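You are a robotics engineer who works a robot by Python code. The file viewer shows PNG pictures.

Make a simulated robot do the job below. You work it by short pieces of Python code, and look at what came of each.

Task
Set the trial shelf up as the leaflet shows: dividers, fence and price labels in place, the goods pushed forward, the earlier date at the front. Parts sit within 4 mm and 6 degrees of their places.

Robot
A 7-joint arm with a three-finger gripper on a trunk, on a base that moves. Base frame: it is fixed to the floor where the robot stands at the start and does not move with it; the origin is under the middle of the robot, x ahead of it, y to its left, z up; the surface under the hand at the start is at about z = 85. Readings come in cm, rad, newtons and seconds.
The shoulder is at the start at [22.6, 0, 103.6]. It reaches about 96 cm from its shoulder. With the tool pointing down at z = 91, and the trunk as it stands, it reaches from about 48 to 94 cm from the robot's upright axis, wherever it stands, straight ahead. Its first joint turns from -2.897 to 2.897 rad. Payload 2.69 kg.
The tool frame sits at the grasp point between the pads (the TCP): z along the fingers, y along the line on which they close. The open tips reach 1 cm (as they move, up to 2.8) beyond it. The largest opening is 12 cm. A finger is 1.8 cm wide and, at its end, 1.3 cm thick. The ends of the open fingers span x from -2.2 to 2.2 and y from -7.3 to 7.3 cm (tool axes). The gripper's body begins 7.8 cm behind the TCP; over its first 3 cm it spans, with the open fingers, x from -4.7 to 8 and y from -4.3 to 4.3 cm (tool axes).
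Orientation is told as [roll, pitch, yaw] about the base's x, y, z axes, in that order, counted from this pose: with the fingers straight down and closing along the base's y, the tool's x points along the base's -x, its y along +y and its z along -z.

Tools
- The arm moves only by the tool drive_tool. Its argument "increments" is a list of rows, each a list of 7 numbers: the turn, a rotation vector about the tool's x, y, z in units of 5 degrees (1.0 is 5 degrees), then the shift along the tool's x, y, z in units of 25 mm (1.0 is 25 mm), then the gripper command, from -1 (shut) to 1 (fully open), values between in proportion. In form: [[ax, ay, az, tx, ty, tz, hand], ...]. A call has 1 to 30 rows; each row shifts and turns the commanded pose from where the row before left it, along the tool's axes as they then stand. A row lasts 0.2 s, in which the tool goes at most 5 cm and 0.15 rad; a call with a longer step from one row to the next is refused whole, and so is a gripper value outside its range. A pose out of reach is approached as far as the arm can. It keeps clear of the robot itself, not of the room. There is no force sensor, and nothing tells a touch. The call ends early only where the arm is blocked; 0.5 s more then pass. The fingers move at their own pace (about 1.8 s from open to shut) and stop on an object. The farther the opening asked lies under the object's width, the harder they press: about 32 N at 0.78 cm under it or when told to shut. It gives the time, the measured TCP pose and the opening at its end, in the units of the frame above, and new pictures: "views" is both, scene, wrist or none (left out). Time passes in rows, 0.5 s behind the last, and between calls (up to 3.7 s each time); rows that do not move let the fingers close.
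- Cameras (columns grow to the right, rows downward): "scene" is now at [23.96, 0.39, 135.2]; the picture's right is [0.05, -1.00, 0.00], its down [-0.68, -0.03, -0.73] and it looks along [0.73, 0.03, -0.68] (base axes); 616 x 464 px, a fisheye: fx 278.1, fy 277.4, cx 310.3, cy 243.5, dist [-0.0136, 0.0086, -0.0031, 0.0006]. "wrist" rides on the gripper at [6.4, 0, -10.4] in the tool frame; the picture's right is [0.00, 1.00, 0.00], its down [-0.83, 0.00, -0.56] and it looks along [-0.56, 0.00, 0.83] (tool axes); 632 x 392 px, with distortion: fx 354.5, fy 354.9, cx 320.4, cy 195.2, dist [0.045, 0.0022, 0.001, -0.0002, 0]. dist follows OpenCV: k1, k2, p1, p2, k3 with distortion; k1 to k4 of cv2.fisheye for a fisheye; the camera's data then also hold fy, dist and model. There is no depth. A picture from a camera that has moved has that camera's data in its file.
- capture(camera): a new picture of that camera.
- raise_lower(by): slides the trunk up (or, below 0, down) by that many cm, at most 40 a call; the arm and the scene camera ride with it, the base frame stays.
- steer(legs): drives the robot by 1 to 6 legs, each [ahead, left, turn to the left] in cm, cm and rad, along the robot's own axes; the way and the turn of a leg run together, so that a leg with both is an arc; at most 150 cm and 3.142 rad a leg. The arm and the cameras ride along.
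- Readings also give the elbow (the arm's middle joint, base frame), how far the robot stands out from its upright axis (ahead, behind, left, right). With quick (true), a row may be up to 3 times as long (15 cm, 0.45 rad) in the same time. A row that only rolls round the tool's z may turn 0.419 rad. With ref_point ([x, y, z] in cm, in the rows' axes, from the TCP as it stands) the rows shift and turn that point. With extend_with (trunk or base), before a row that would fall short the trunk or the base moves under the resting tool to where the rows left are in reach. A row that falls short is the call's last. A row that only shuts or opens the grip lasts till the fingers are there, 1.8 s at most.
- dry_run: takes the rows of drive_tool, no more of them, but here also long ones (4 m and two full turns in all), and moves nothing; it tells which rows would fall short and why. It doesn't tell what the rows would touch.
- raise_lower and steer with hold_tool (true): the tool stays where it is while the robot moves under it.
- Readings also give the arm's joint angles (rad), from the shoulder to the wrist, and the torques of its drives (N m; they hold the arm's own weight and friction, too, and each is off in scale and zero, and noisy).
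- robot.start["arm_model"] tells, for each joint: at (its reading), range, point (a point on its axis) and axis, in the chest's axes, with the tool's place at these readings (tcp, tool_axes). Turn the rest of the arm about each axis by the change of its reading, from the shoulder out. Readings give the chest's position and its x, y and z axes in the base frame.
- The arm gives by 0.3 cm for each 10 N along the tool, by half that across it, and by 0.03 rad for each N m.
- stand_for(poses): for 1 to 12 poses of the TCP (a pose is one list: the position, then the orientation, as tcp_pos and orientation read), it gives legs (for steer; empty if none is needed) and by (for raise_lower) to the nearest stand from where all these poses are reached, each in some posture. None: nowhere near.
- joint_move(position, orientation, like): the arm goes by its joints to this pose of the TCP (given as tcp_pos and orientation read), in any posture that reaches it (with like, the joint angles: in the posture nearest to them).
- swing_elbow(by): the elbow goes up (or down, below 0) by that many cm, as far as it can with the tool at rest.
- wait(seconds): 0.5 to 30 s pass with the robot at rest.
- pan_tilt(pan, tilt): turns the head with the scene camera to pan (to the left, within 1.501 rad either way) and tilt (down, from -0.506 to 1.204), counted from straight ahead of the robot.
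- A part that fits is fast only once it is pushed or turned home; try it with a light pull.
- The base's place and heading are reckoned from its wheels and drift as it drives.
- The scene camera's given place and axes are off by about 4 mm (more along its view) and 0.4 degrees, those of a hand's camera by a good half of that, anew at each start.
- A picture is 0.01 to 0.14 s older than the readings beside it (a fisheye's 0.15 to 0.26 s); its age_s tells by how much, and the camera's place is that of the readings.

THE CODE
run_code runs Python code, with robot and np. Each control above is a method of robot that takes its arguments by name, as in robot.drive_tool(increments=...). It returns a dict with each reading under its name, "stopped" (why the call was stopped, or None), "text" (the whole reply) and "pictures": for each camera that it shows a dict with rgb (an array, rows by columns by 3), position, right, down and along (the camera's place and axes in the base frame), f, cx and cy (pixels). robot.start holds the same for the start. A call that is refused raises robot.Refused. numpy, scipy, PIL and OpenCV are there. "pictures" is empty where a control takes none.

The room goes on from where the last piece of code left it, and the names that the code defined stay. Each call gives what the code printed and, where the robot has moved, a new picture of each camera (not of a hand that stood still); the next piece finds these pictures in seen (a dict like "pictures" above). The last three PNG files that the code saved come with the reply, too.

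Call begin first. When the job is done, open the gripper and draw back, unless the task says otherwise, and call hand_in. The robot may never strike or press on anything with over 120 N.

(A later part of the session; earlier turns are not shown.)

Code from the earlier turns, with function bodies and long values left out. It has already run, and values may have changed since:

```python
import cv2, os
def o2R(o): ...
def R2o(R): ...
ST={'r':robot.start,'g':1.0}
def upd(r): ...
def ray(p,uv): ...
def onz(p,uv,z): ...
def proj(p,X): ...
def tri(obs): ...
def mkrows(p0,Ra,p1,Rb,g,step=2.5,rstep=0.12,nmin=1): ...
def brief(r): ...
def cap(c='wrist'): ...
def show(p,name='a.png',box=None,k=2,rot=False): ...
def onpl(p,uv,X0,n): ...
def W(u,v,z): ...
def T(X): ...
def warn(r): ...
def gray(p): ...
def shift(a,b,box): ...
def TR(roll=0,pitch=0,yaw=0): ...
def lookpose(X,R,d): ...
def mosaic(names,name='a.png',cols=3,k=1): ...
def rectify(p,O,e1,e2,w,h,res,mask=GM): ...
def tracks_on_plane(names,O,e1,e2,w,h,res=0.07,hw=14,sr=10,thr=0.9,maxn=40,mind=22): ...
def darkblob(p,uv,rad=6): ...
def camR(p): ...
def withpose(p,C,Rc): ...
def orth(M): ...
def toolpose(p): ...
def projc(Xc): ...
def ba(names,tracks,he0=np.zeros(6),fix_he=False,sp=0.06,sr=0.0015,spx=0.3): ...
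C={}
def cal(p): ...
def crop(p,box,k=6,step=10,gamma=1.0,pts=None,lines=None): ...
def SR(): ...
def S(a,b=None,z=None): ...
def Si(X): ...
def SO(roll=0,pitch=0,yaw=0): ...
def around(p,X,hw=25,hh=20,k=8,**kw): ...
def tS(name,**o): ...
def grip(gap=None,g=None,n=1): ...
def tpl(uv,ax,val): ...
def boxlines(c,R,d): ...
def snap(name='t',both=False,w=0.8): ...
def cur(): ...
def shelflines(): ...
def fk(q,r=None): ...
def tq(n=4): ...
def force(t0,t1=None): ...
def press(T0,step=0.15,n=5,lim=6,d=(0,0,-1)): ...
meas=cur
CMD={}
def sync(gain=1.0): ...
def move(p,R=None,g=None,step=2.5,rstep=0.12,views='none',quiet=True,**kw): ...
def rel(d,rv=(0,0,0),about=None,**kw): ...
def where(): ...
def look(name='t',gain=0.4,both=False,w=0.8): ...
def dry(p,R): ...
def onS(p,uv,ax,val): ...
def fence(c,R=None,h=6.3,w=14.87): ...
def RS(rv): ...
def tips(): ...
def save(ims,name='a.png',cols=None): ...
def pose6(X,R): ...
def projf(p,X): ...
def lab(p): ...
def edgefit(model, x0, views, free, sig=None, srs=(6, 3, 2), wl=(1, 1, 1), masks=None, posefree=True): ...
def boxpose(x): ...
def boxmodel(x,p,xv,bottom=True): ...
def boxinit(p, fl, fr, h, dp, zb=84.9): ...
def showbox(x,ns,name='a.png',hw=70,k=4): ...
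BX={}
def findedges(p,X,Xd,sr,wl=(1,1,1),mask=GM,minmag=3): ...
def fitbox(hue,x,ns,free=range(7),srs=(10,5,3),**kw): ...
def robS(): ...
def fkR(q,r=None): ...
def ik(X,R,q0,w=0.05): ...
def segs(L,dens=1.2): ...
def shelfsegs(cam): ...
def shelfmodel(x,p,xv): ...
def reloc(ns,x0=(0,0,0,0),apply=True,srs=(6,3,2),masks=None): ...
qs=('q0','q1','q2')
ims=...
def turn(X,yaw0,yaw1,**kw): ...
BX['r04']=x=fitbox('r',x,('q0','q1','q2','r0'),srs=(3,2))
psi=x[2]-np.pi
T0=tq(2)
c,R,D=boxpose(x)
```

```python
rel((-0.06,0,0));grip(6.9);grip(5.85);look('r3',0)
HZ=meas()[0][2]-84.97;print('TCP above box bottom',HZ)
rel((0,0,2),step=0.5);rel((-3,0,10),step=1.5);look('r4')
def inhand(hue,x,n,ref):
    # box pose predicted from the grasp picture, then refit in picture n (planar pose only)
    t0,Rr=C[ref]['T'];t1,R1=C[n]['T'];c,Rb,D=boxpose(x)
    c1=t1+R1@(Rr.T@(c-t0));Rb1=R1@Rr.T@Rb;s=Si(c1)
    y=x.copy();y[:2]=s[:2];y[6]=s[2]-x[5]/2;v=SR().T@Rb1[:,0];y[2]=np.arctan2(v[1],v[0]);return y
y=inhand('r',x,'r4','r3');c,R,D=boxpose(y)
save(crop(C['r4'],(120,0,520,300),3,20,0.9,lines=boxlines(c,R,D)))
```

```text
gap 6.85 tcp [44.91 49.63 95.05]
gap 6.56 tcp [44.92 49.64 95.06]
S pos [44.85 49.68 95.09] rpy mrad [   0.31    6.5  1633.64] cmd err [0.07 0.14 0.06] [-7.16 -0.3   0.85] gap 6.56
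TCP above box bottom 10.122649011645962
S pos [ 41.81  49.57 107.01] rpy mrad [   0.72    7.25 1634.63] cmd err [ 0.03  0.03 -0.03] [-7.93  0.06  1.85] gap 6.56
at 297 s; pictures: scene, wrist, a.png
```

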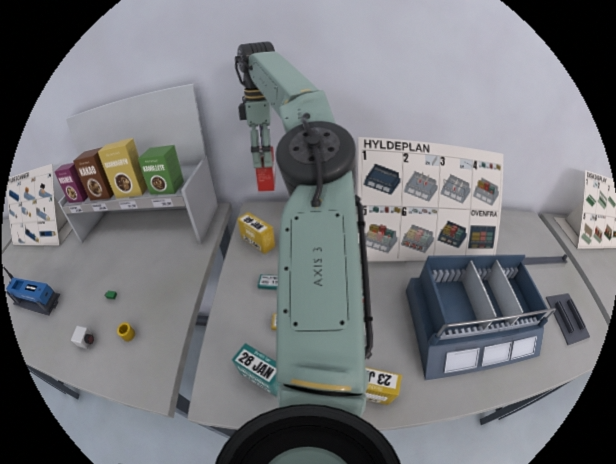

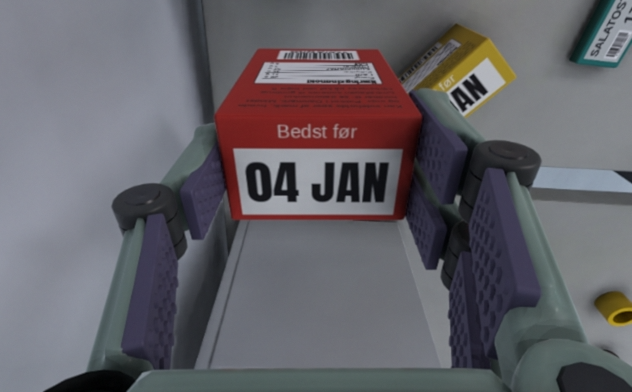

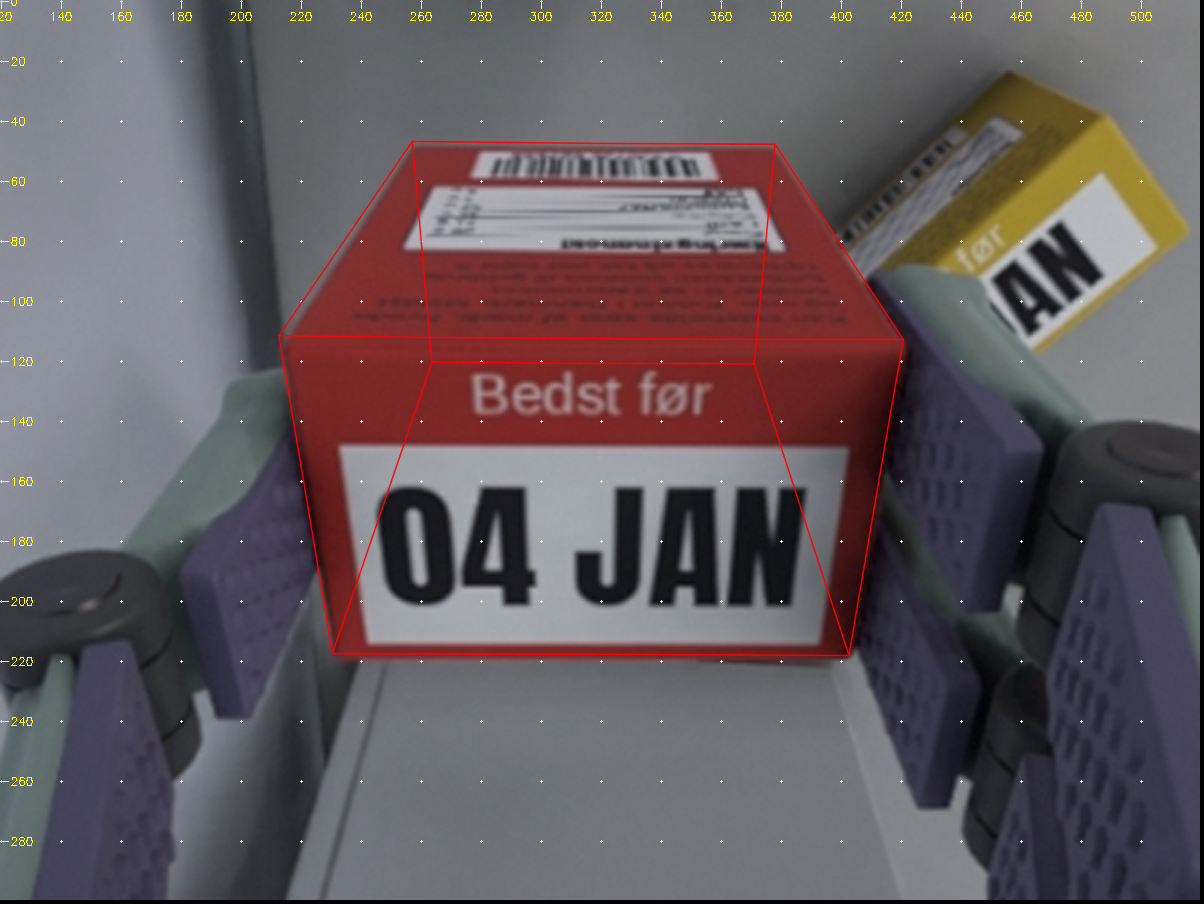

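```python
move(S(36,49,108.5),SO(0,0,psi))
move(S(14,42,108.5),SO(0,0,-3.9))
move(S(6,15,108.5),SO(0,0,-np.pi))
move(S(4.4,-0.75,108.5),SO(0,0.006,-np.pi));look('t',both=True);print(ST['r']['joint angles'])
def heldmask(p,y=None,grow=6):
    m=np.ones((392,632),np.uint8)*255
    if y is not None:
        c,R,D=boxpose(y);pts=np.vstack(boxlines(c,R,D+0.4));cv2.fillConvexPoly(m,cv2.convexHull(projf(p,pts).astype(np.int32)),0)
    Lb=lab(p);fing=((Lb[...,1]>4)&(Lb[...,2]<-5))|((Lb[...,1]<-4)&(Lb[...,2]>-2))|(Lb[...,0]<14)
    fing=cv2.morphologyEx(fing.astype(np.uint8),cv2.MORPH_OPEN,np.ones((3,3),np.uint8));fing=cv2.morphologyEx(fing,cv2.MORPH_CLOSE,np.ones((25,25),np.uint8))
    m[fing>0]=0;m[364:]=0
    return cv2.erode(m,np.ones((2*grow+1,2*grow+1),np.uint8))
y=inhand('r',x,'t','r3');c,R,D=boxpose(y);print(y)
save(crop(C['t'],(0,0,632,392),3,20,0.8,lines=shelflines()+[(l,(0,255,0)) for l in boxlines(c,R,D)]))
```

```text
S pos [  4.17  -0.69 108.42] rpy mrad [    1.14     6.22 -3140.88] cmd err [-0.23  0.06 -0.08] [-1.14 -0.22  0.71] gap 6.56
[1.843, 1.929, -1.157, 1.62, -1.166, 1.93, -0.073]
[ 4.33 -0.69 -0.    4.15  6.53  9.74 98.29]
at 306 s; pictures: scene, wrist, a.png
```

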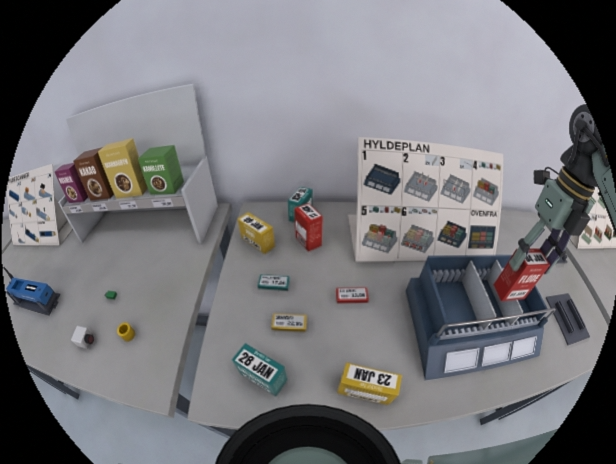

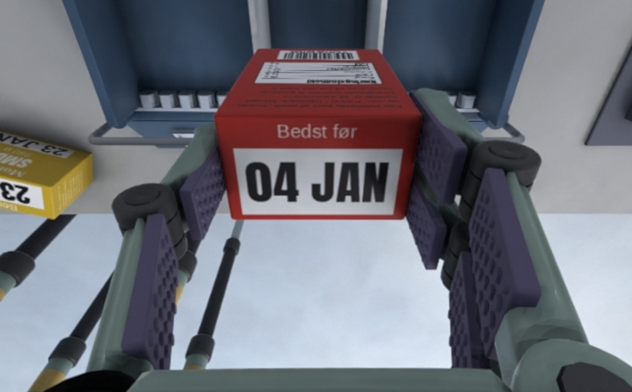

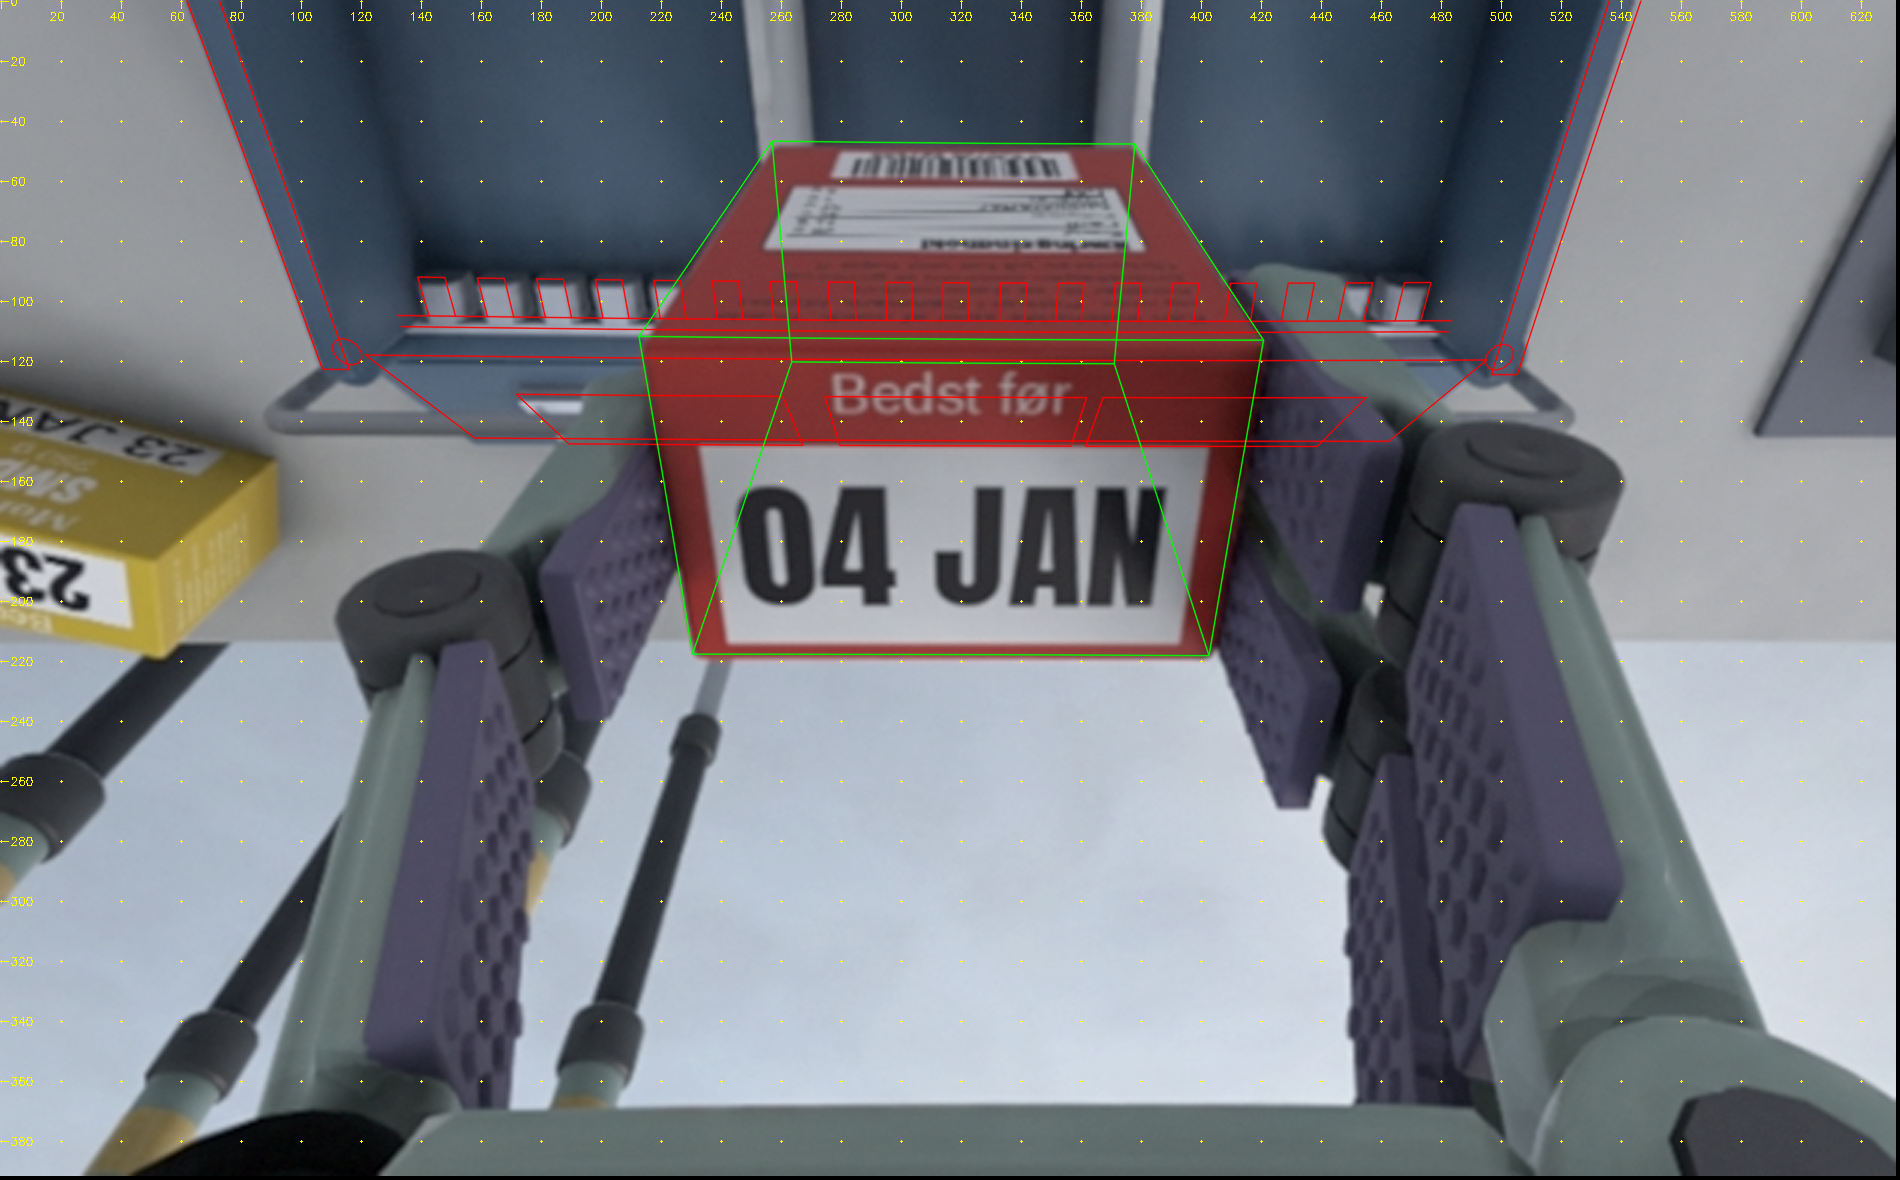

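```python
move(S(4.3,-0.77,106.6),step=0.8);look('t');T0=tq(2)
for z in (105.4,103,100.25):
    move(S(4.3,-0.77,z),step=0.5);look('t2',0,w=0.5);F=force(T0)
    if F[2]>3.5: break
    T0=np.array(ST['r']['joint torques'])
y=inhand('r',x,'t2','r3');c,R,D=boxpose(y);print(y)
save([crop(C[n],(180,0,460,240),3,20,0.8) for n in ('t','t2')])
```

```text
S pos [  4.13  -0.75 106.64] rpy mrad [    1.42     6.62 -3140.99] cmd err [-0.17  0.02  0.04] [-0.96 -0.53  0.31] gap 6.56
S pos [  4.3   -0.67 105.43] rpy mrad [    1.76     6.35 -3140.84] cmd err [0.   0.1  0.03] [-0.92 -0.05  0.33] gap 6.56
force on tool (S axes) N [ 0.36 -0.39 -0.2 ] torque [0.07 0.07 0.02]
S pos [  4.28  -0.68 103.  ] rpy mrad [    1.31     6.21 -3141.43] cmd err [-0.02  0.09 -0.  ] [-0.47  0.09 -0.25] gap 6.56
force on tool (S axes) N [ 0.54 -0.77 -0.02] torque [ 0.12  0.24 -0.03]
S pos [  4.33  -0.71 100.29] rpy mrad [   2.35    6.5  3141.39] cmd err [0.03 0.06 0.04] [-1.51 -0.2  -0.63] gap 6.56
force on tool (S axes) N [-0.12  0.65 -0.35] torque [-0.15 -0.02 -0.06]
[ 4.5  -0.72 -0.    4.15  6.53  9.74 90.16]
at 314 s; pictures: scene, wrist, a.png
```

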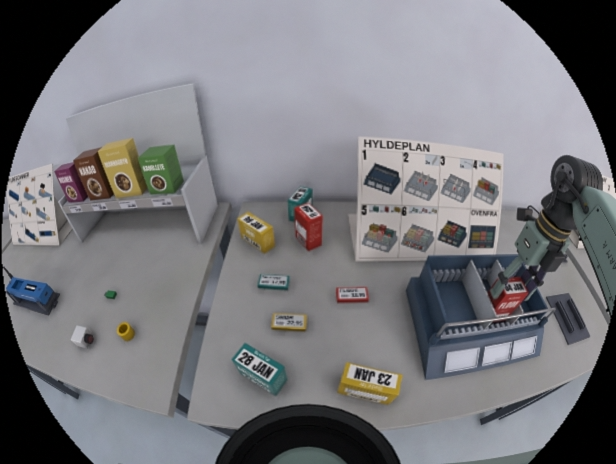

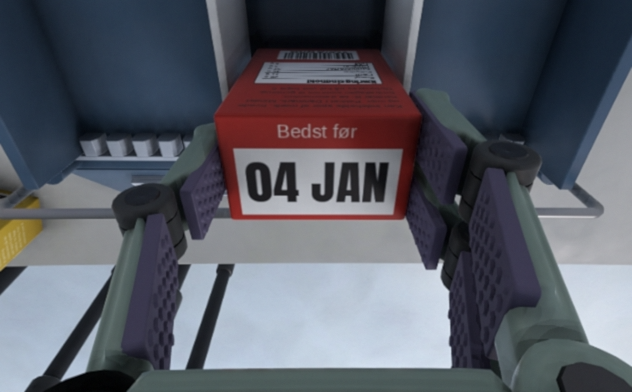

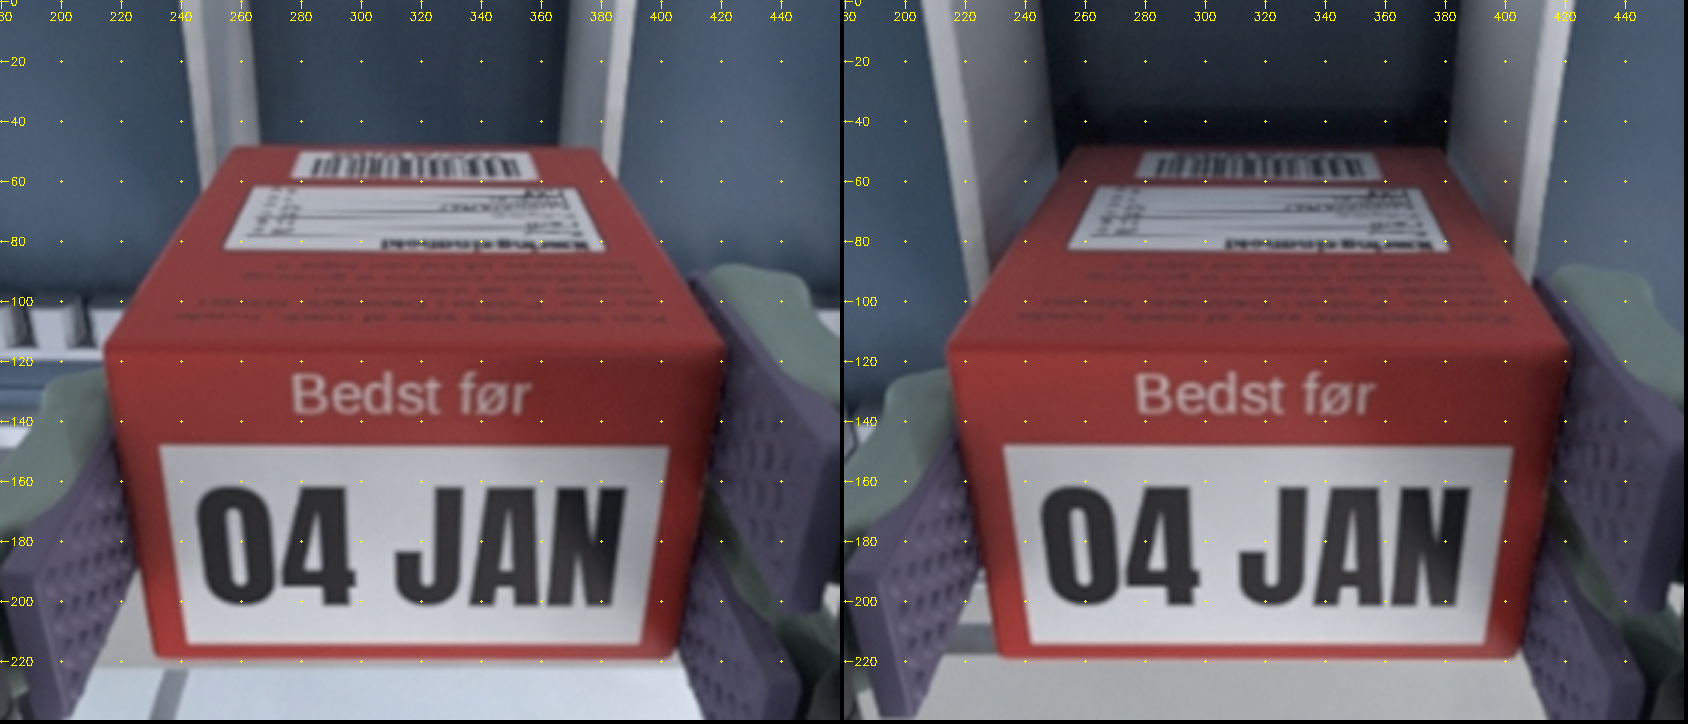

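```python
rel((-0.45,0.03,-0.1),step=0.2);snap('t',w=0.5);T0=tq(2);where()
for i in range(6):
    rel((-0.12,0,0));snap('t',w=0.5);where();t1=tq(2);F=force(T0,t1);print(t1-T0)
    if F[0]>1.5: break
```

```text
S pos [  3.98  -0.8  100.14] rpy mrad [    2.       6.   -3140.73] cmd err [ 0.13 -0.06 -0.01] [-1.16  0.3   0.44] gap 6.56
S pos [  3.67  -0.76 100.09] rpy mrad [    1.63     5.88 -3141.18] cmd err [-0.06 -0.02 -0.06] [-0.79  0.42 -0.01] gap 6.56
force on tool (S axes) N [0.05 0.08 0.09] torque [-0.02  0.02 -0.01]
[ 0.02 -0.07 -0.02 -0.02  0.    0.   -0.  ]
S pos [  3.61  -0.66 100.17] rpy mrad [   0.9     6.38 3141.32] cmd err [0.   0.08 0.02] [-0.06 -0.08 -0.68] gap 6.56
force on tool (S axes) N [ 0.09 -0.1   0.05] torque [ 0.03  0.06 -0.02]
[-0.03 -0.05  0.08  0.04 -0.04  0.    0.  ]
S pos [  3.49  -0.74 100.18] rpy mrad [    1.39     6.12 -3141.03] cmd err [-0.   -0.    0.03] [-0.55  0.18  0.14] gap 6.56
force on tool (S axes) N [ 0.09  0.03 -0.03] torque [-0.01  0.06 -0.03]
[ 0.   -0.05  0.07 -0.   -0.01 -0.01 -0.02]
S pos [  3.5   -0.73 100.17] rpy mrad [    2.01     8.19 -3140.87] cmd err [0.13 0.01 0.02] [-1.17 -1.89  0.3 ] gap 6.56
force on tool (S axes) N [0.64 0.05 0.22] torque [ 0.01  0.05 -0.  ]
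[ 0.25 -0.09 -0.12  0.   -0.04  0.13  0.01]
S pos [  3.38  -0.83 100.2 ] rpy mrad [    0.71    15.77 -3140.33] cmd err [ 0.13 -0.09  0.05] [ 0.14 -9.47  0.85] gap 6.56
force on tool (S axes) N [1.72 0.25 0.49] torque [-0.04 -0.28  0.04]
[ 0.77 -0.04 -0.73  0.05 -0.07  0.68  0.04]
at 327 s; pictures: scene, wrist
```

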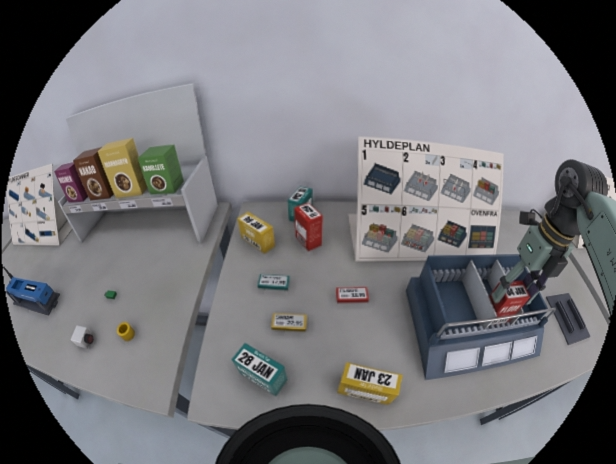

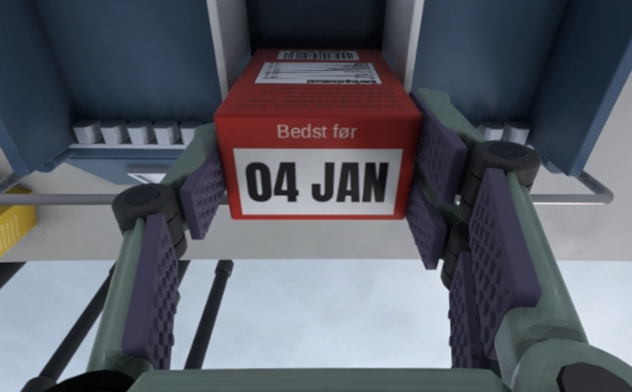

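```python
rel((0.17,0,0));snap('t',w=0.5);force(T0)
press(T0,0.12,5,1.5)
grip(8.0);rel((0,0,5),step=0.8);look('u0')
BX['R04']=y=np.array([3.68,-0.75,0,4.15,6.55,9.7,89.87])
c,R,D=boxpose(y);save(crop(C['u0'],(120,0,520,300),3,20,0.8,lines=boxlines(c,R,D)))
x=BX['y09'];psi=x[2]-np.pi/2
move(S(5,2,108.5),SO(0,0,-np.pi));move(S(14,42,108),SO(0,0,-2.6));grip(5.6)
move(S(x[0],x[1],99),SO(0,0,psi));look('s0');print(ST['r']['joint angles'])
BX['y09']=x=fitbox('y',x,('q0','q1','q2','s0'),srs=(4,2))
c,R,D=boxpose(x);save(crop(C['s0'],(120,0,520,300),3,20,0.8,lines=boxlines(c,R,D)),'b.png')
```

```text
force on tool (S axes) N [ 0.74  0.04 -0.28] torque [ 0.02 -0.06  0.03]
S pos [  3.55  -0.78 100.01] rpy mrad [   2.42    8.48 3141.08] cmd err [ 0.13 -0.04 -0.02] [-1.58 -2.18 -0.93] gap 6.56
force on tool (S axes) N [ 0.55 -0.14  0.07] torque [ 0.04  0.   -0.  ]
S pos [  3.55  -0.79 100.  ] rpy mrad [   0.98    7.   3140.94] cmd err [ 0.13 -0.05  0.09] [-0.14 -0.7  -1.06] gap 6.56
force on tool (S axes) N [ 0.   -0.05  1.64] torque [-0.04 -0.14  0.03]
gap 7.97 tcp [  3.5   -0.91 100.01]
S pos [  3.43  -0.73 104.82] rpy mrad [   0.64    7.91 3140.94] cmd err [ 0.01  0.01 -0.09] [ 0.2  -1.61 -1.06] gap 7.97
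gap 5.56 tcp [ 14.05  42.13 107.98]
S pos [32.3  52.03 99.13] rpy mrad [    2.32    -1.22 -2274.06] cmd err [ 0.   -0.04  0.13] [-2.43 -0.98 -5.49] gap 5.56
[0.48, 1.92, -1.489, 1.384, -1.243, 1.71, 0.072]
fit [32.269, 52.085, -0.701, 3.793, 9.649, 6.816, 84.931] n [78, 23, 28, 45] med [0.17, 0.1, 0.24, 0.15]
at 342 s; pictures: scene, wrist, a.png, b.png
```

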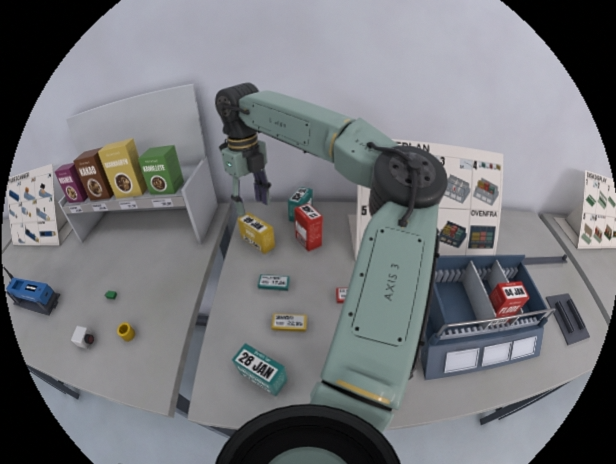

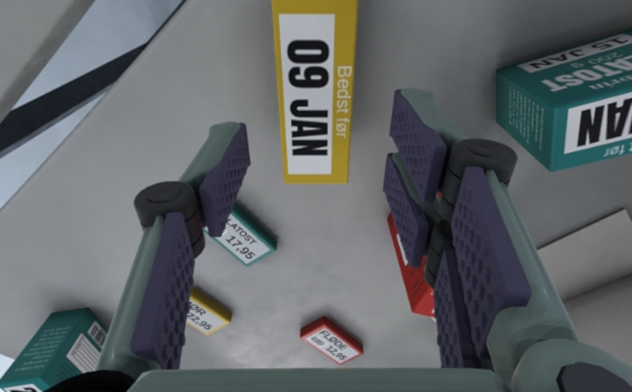

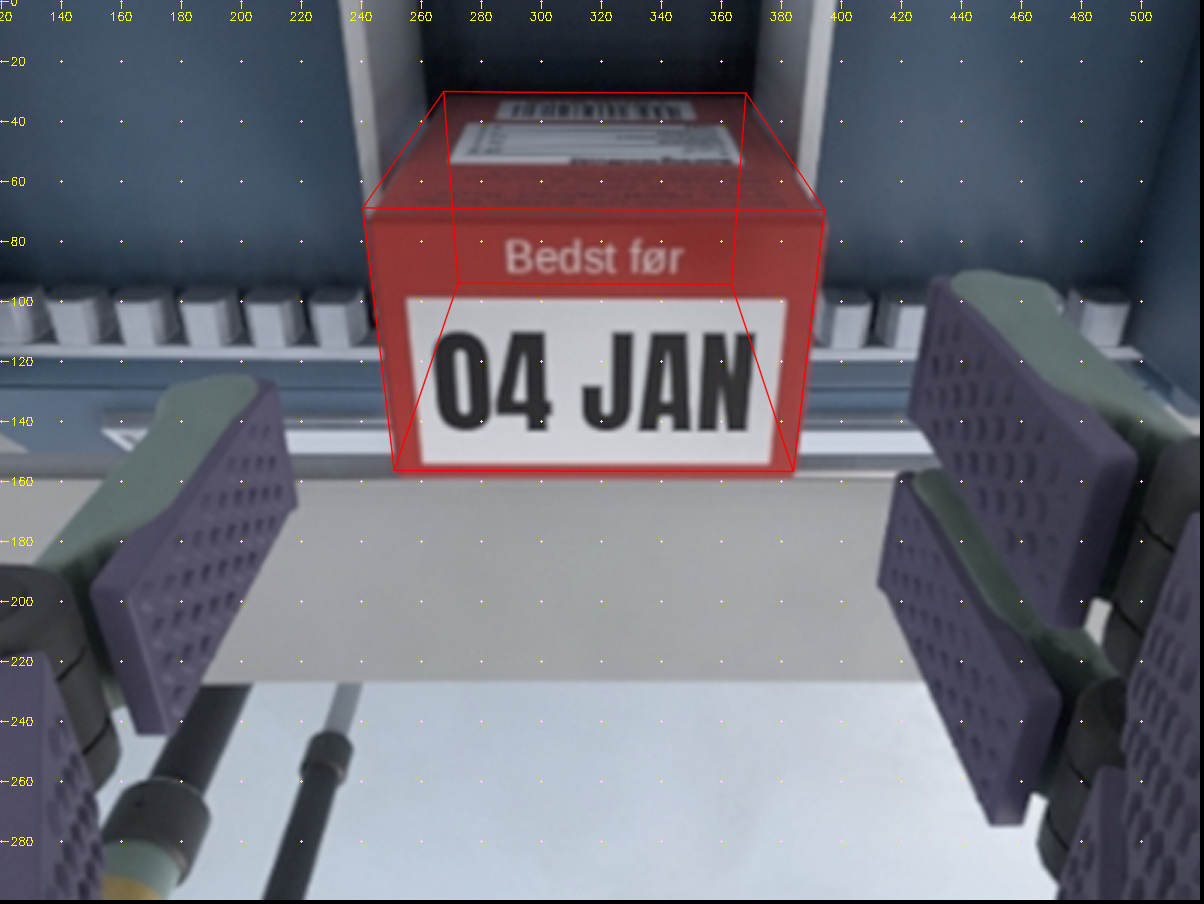

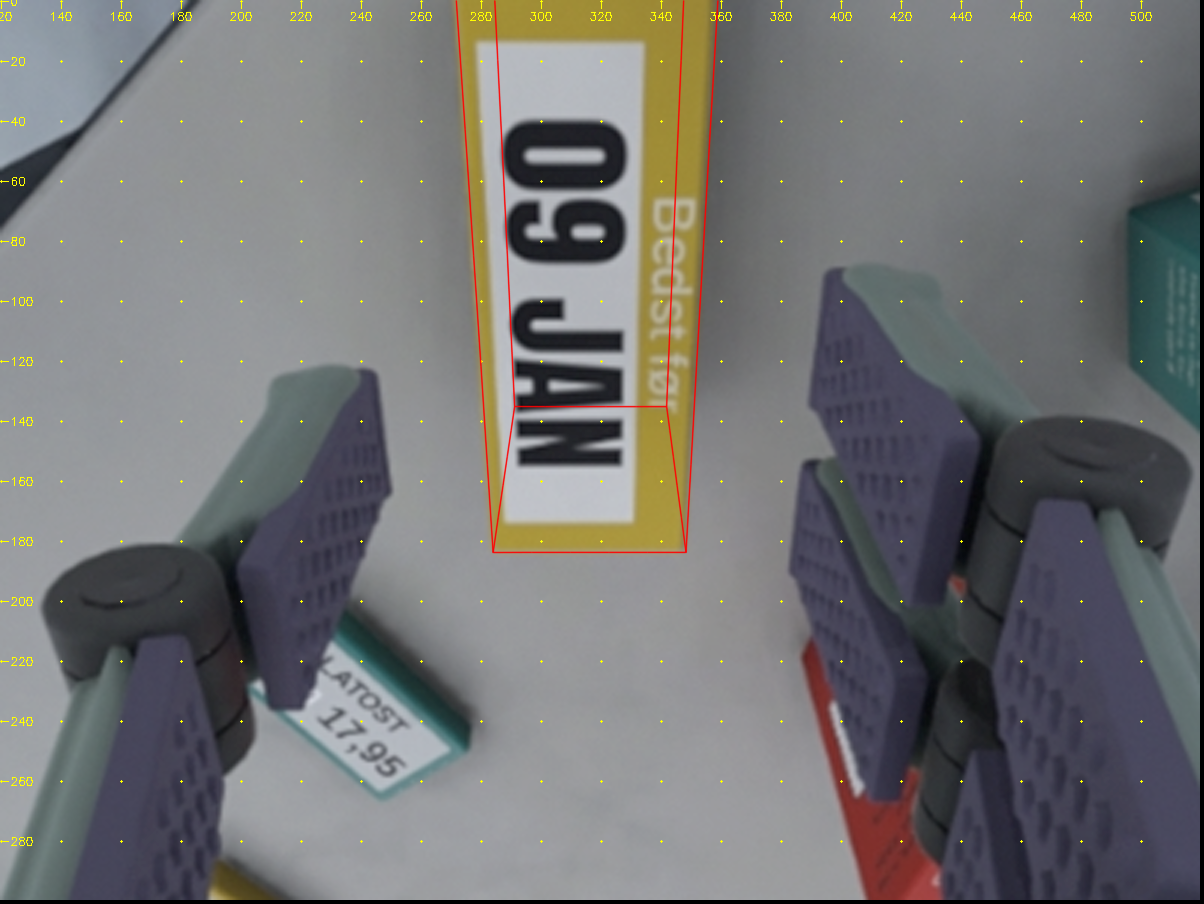

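```python
psi=x[2]-np.pi/2
move(S(x[0],x[1],92.6),SO(0,0,psi),step=0.8);look('s1')
grip(4.3);grip(3.2);look('s2',0);HZ=meas()[0][2]-84.95;print(HZ)
rel((0,0,2),step=0.5);rel((0,0,13),step=1.5);look('s3')
move(S(14,42,107.5),SO(0,0,-2.0))
move(S(4.8,8.25,107.5),SO(0,0,-np.pi/2));look('t',both=True)
y=inhand('y',x,'t','s2');c,R,D=boxpose(y);print(y,ST['r']['joint angles'])
save(crop(C['t'],(0,0,632,392),3,20,0.8,lines=shelflines()+[(l,(0,255,0)) for l in boxlines(c,R,D)]))
```

```text
S pos [32.24 52.08 92.55] rpy mrad [    3.17    -0.79 -2274.17] cmd err [-0.03 -0.   -0.05] [-2.65 -1.91 -1.95] gap 5.56
gap 4.25 tcp [32.29 52.15 92.52]
gap 3.78 tcp [32.29 52.14 92.53]
S pos [32.24 52.1  92.5 ] rpy mrad [   -1.22     5.67 -2274.04] cmd err [-0.01  0.02 -0.09] [ 6.18 -1.97 -1.03] gap 3.78
7.545301246739172
S pos [ 32.3   52.15 107.39] rpy mrad [   -1.65     6.35 -2273.42] cmd err [ 0.04  0.07 -0.19] [ 6.98 -2.08 -0.41] gap 3.78
S pos [  4.99   8.08 107.44] rpy mrad [   -3.23    -1.69 -1568.21] cmd err [ 0.19 -0.17 -0.06] [-1.69  3.23  2.58] gap 3.78
[ 5.01  8.05  0.    3.79  9.65  6.82 99.88] [1.833, 1.92, -1.086, 1.85, -1.075, 1.906, -1.386]
at 358 s; pictures: scene, wrist, a.png
```

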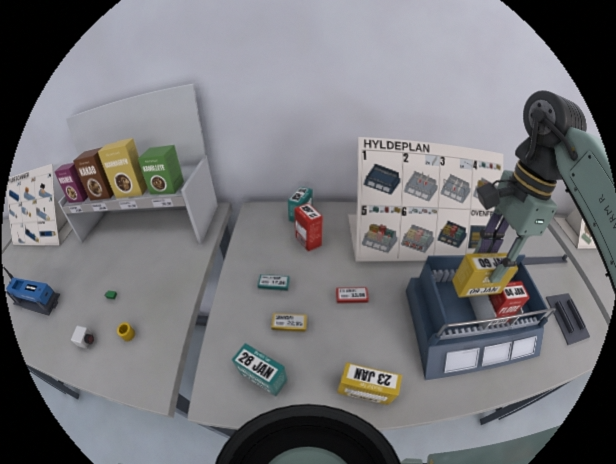

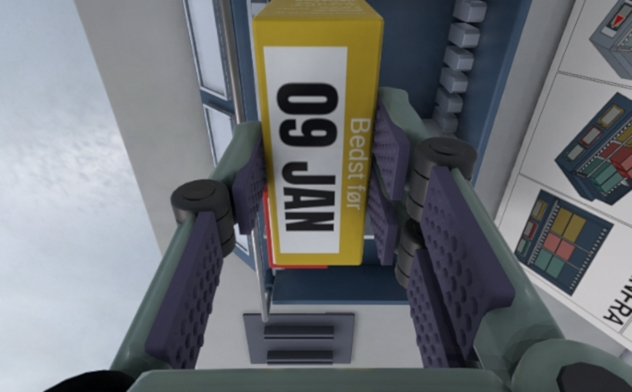

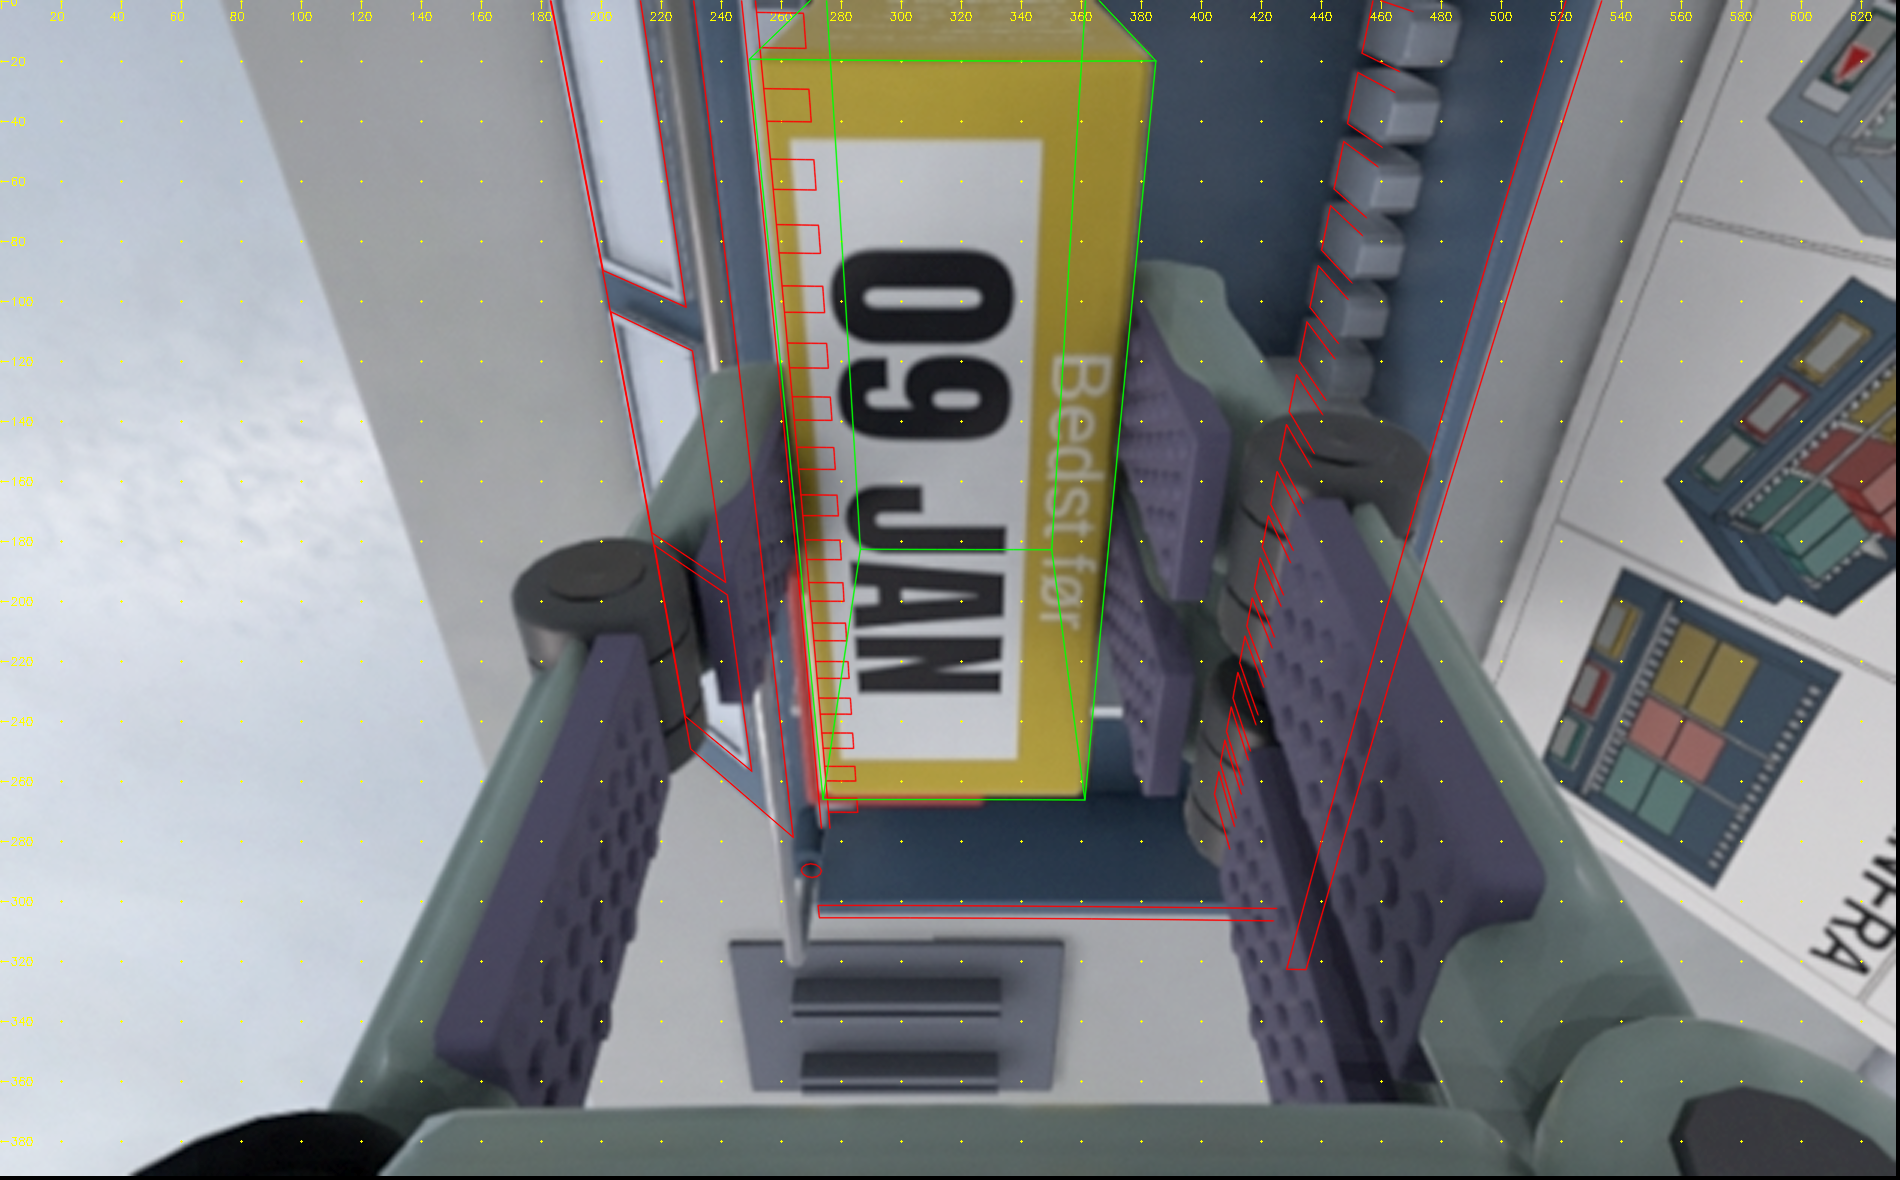

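```python
def lower(a,b,zs,R=None,lim=3.0):
    T0=tq(2)
    for z in zs:
        move(S(a,b,z),R,step=0.5);look('t2',0,w=0.5);F=force(T0)
        if F[2]>lim: raise RuntimeError('contact')
        T0=np.array(ST['r']['joint torques'])
    return T0
Rp=SO(0,0.005,-np.pi/2)
move(S(4.8,8.27,104.3),Rp,step=0.8);look('t');move(S(4.8,8.27,104.0),Rp);look('t')
T0=lower(4.8,8.27,(103.1,102.2,100,97.75),Rp)
press(T0,0.15,5,1.5)
y=inhand('y',x,'t','s2');print(y)
```

```text
S pos [  4.97   8.2  104.27] rpy mrad [   -3.11     6.91 -1566.95] cmd err [ 0.17 -0.07 -0.03] [1.91 3.12 3.86] gap 3.78
S pos [  4.8    8.11 104.11] rpy mrad [   -2.91     7.08 -1567.07] cmd err [-0.   -0.16  0.11] [2.08 2.91 3.74] gap 3.78
S pos [  4.92   8.31 103.03] rpy mrad [   -1.96     6.77 -1566.36] cmd err [ 0.12  0.04 -0.07] [1.77 1.96 4.45] gap 3.78
force on tool (S axes) N [0.13 0.11 0.15] torque [-0.01  0.06 -0.03]
S pos [  4.94   8.22 102.26] rpy mrad [   -2.98     6.68 -1567.14] cmd err [ 0.14 -0.05  0.06] [1.67 2.99 3.67] gap 3.78
force on tool (S axes) N [ 0.34 -0.62 -0.33] torque [0.22 0.01 0.04]
S pos [  4.92   8.2  100.02] rpy mrad [   -3.43     6.93 -1567.84] cmd err [ 0.12 -0.07  0.02] [1.93 3.44 2.97] gap 3.78
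force on tool (S axes) N [-0.25  0.96  0.03] torque [-0.37  0.08 -0.07]
S pos [ 4.85  8.33 97.76] rpy mrad [   -3.17     6.7  -1567.52] cmd err [0.05 0.06 0.01] [1.7  3.18 3.29] gap 3.78
force on tool (S axes) N [ 0.66 -0.74 -0.11] torque [ 0.18  0.15 -0.  ]
S pos [ 4.82  8.31 97.62] rpy mrad [   -3.32     6.19 -1567.13] cmd err [0.02 0.04 0.02] [1.18 3.33 3.68] gap 3.78
force on tool (S axes) N [-0.06  0.1  -0.12] torque [-0.05  0.   -0.  ]
S pos [ 4.88  8.27 97.56] rpy mrad [   -1.99     5.5  -1568.27] cmd err [ 0.08 -0.    0.11] [0.5  1.99 2.54] gap 3.78
force on tool (S axes) N [-0.36  0.12  2.37] torque [-0.02 -0.08  0.  ]
[ 4.91  8.27  0.    3.79  9.65  6.82 90.  ]
at 371 s; pictures: scene, wrist
```

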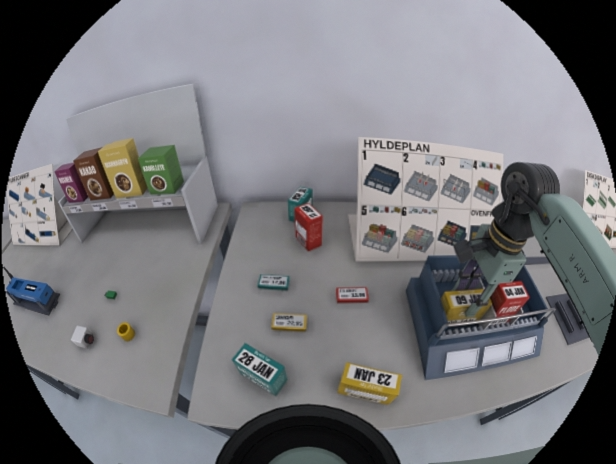

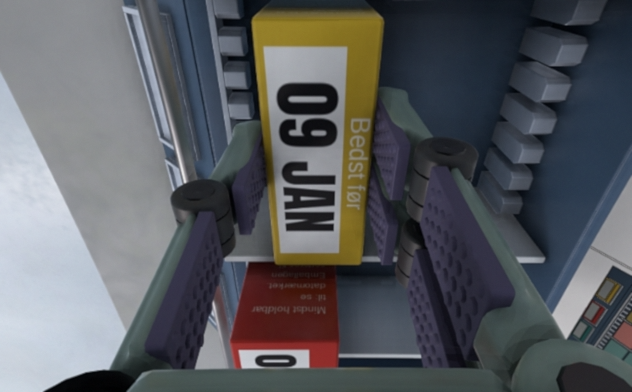

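```python
rel((0,0,0.1));grip(4.6);rel((0,0,4.5),step=0.8);grip(12)
move(S(1.6,8.27,100),SO(0,0,-np.pi/2),step=1.2);look('v0')
BX['Y09']=y=fitbox('y',np.array([4.88,8.27,0,3.79,9.65,6.8,89.9]),('v0',),free=(0,1,2),srs=(4,2))
T0=tq(2)
move(S(1.6,8.27,93.4),step=0.8);look('v1');force(T0)
c,R,D=boxpose(y)
save([crop(C[n],(100,0,560,392),2,20,0.8,lines=boxlines(c,R,D)) for n in ('v0','v1')])
```

```text
gap 4.55 tcp [ 4.89  8.33 97.51]
gap 11.92 tcp [  4.84   8.37 102.11]
S pos [  1.7    8.25 100.1 ] rpy mrad [   -1.69    -0.94 -1567.1 ] cmd err [ 0.1  -0.02  0.1 ] [-0.94  1.69  3.69] gap 11.94
fit [4.907, 8.233, 0.006, 3.79, 9.65, 6.8, 89.9] n [56] med [0.27]
S pos [ 1.7   8.25 93.44] rpy mrad [   -2.07    -2.02 -1567.9 ] cmd err [ 0.1  -0.02  0.04] [-1.65  1.39  1.42] gap 11.95
force on tool (S axes) N [ 1.53 -1.8  -0.15] torque [0.45 0.3  0.01]
at 381 s; pictures: scene, wrist, a.png
```

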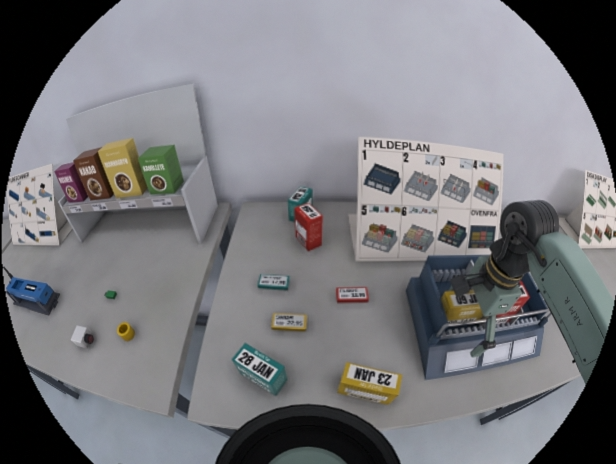

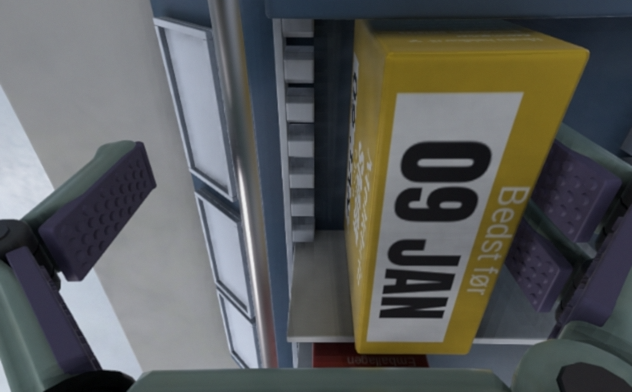

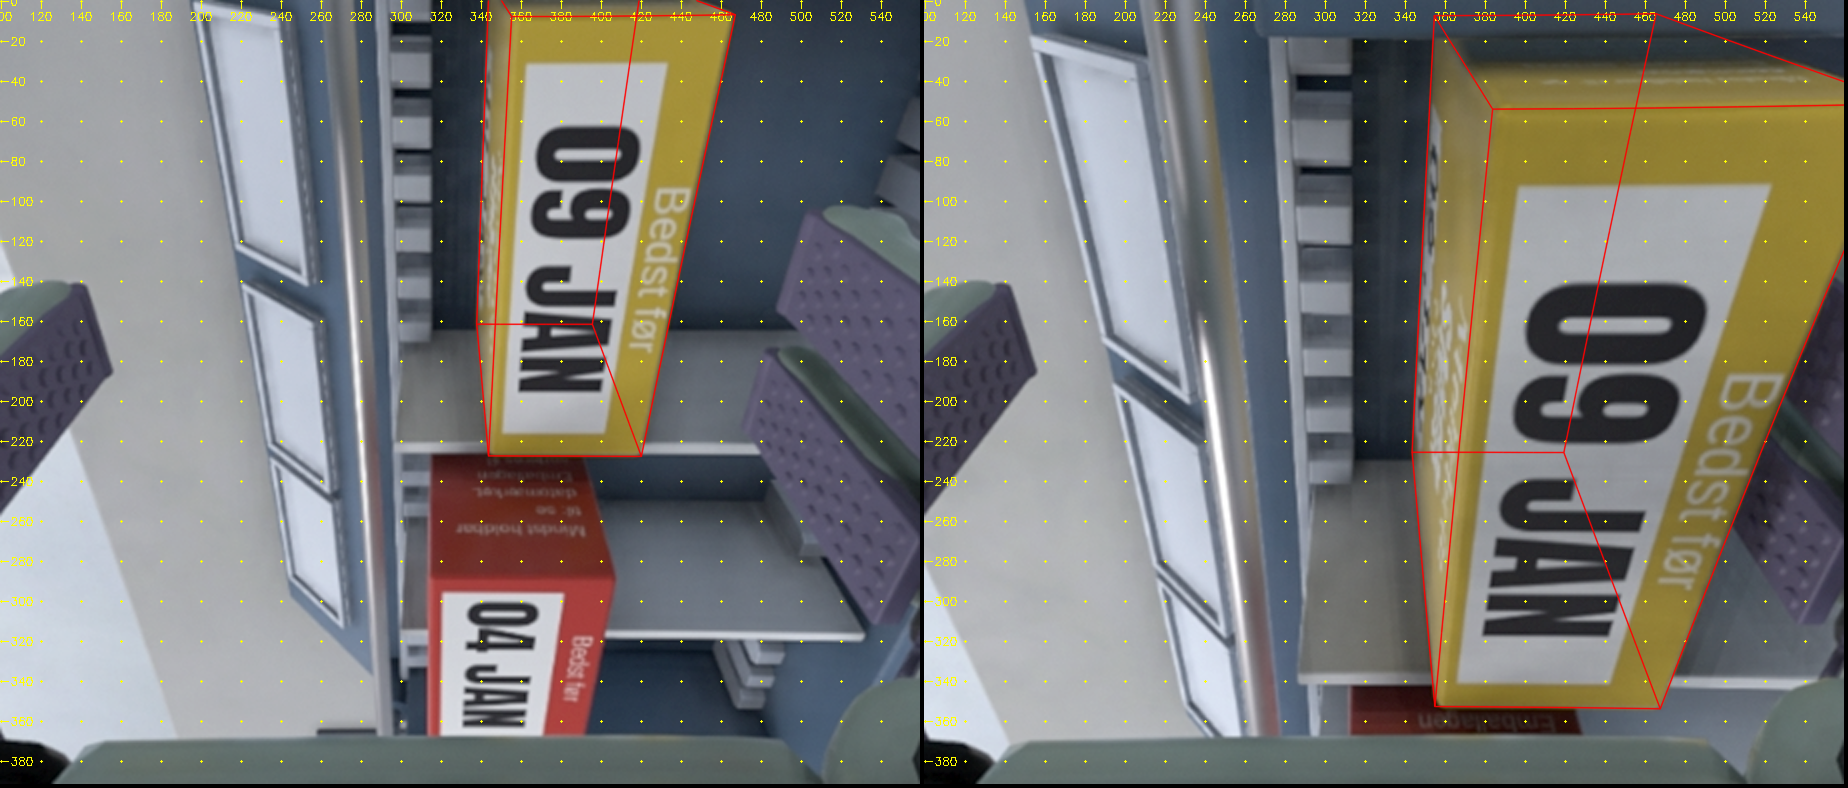

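```python
T0=tq(2)
move(S(-0.2,8.27,93.4),step=0.25);look('v2',0);force(T0)
y=fitbox('y',np.array([3.9,8.25,0,3.79,9.65,6.8,89.9]),('v2',),free=(0,1,2),srs=(6,3,2))
move(S(-0.5,8.27,93.4),step=0.15);look('v3',0);force(T0)
y=fitbox('y',np.array([3.6,8.25,0,3.79,9.65,6.8,89.9]),('v3',),free=(0,1,2),srs=(6,3,2))
c,R,D=boxpose(y)
save([crop(C[n],(260,0,560,392),3,20,0.8) for n in ('v2','v3')])
```

```text
S pos [-0.21  8.38 93.43] rpy mrad [   -1.44    -2.07 -1567.85] cmd err [-0.01  0.11  0.03] [-1.03  0.21  0.9 ] gap 11.95
force on tool (S axes) N [-0.53  0.42  0.26] torque [-0.06 -0.18  0.06]
fit [3.883, 8.362, 0.01, 3.79, 9.65, 6.8, 89.9] n [44] med [0.3]
S pos [-0.36  8.42 93.4 ] rpy mrad [   -0.56    -2.43 -1567.55] cmd err [0.14 0.15 0.  ] [-1.39 -0.68  1.2 ] gap 11.95
force on tool (S axes) N [0.68 0.22 1.3 ] torque [-0.12  0.02 -0.01]
fit [3.759, 8.372, 0.01, 3.79, 9.65, 6.8, 89.9] n [36] med [0.33]
at 386 s; pictures: scene, wrist, a.png
```

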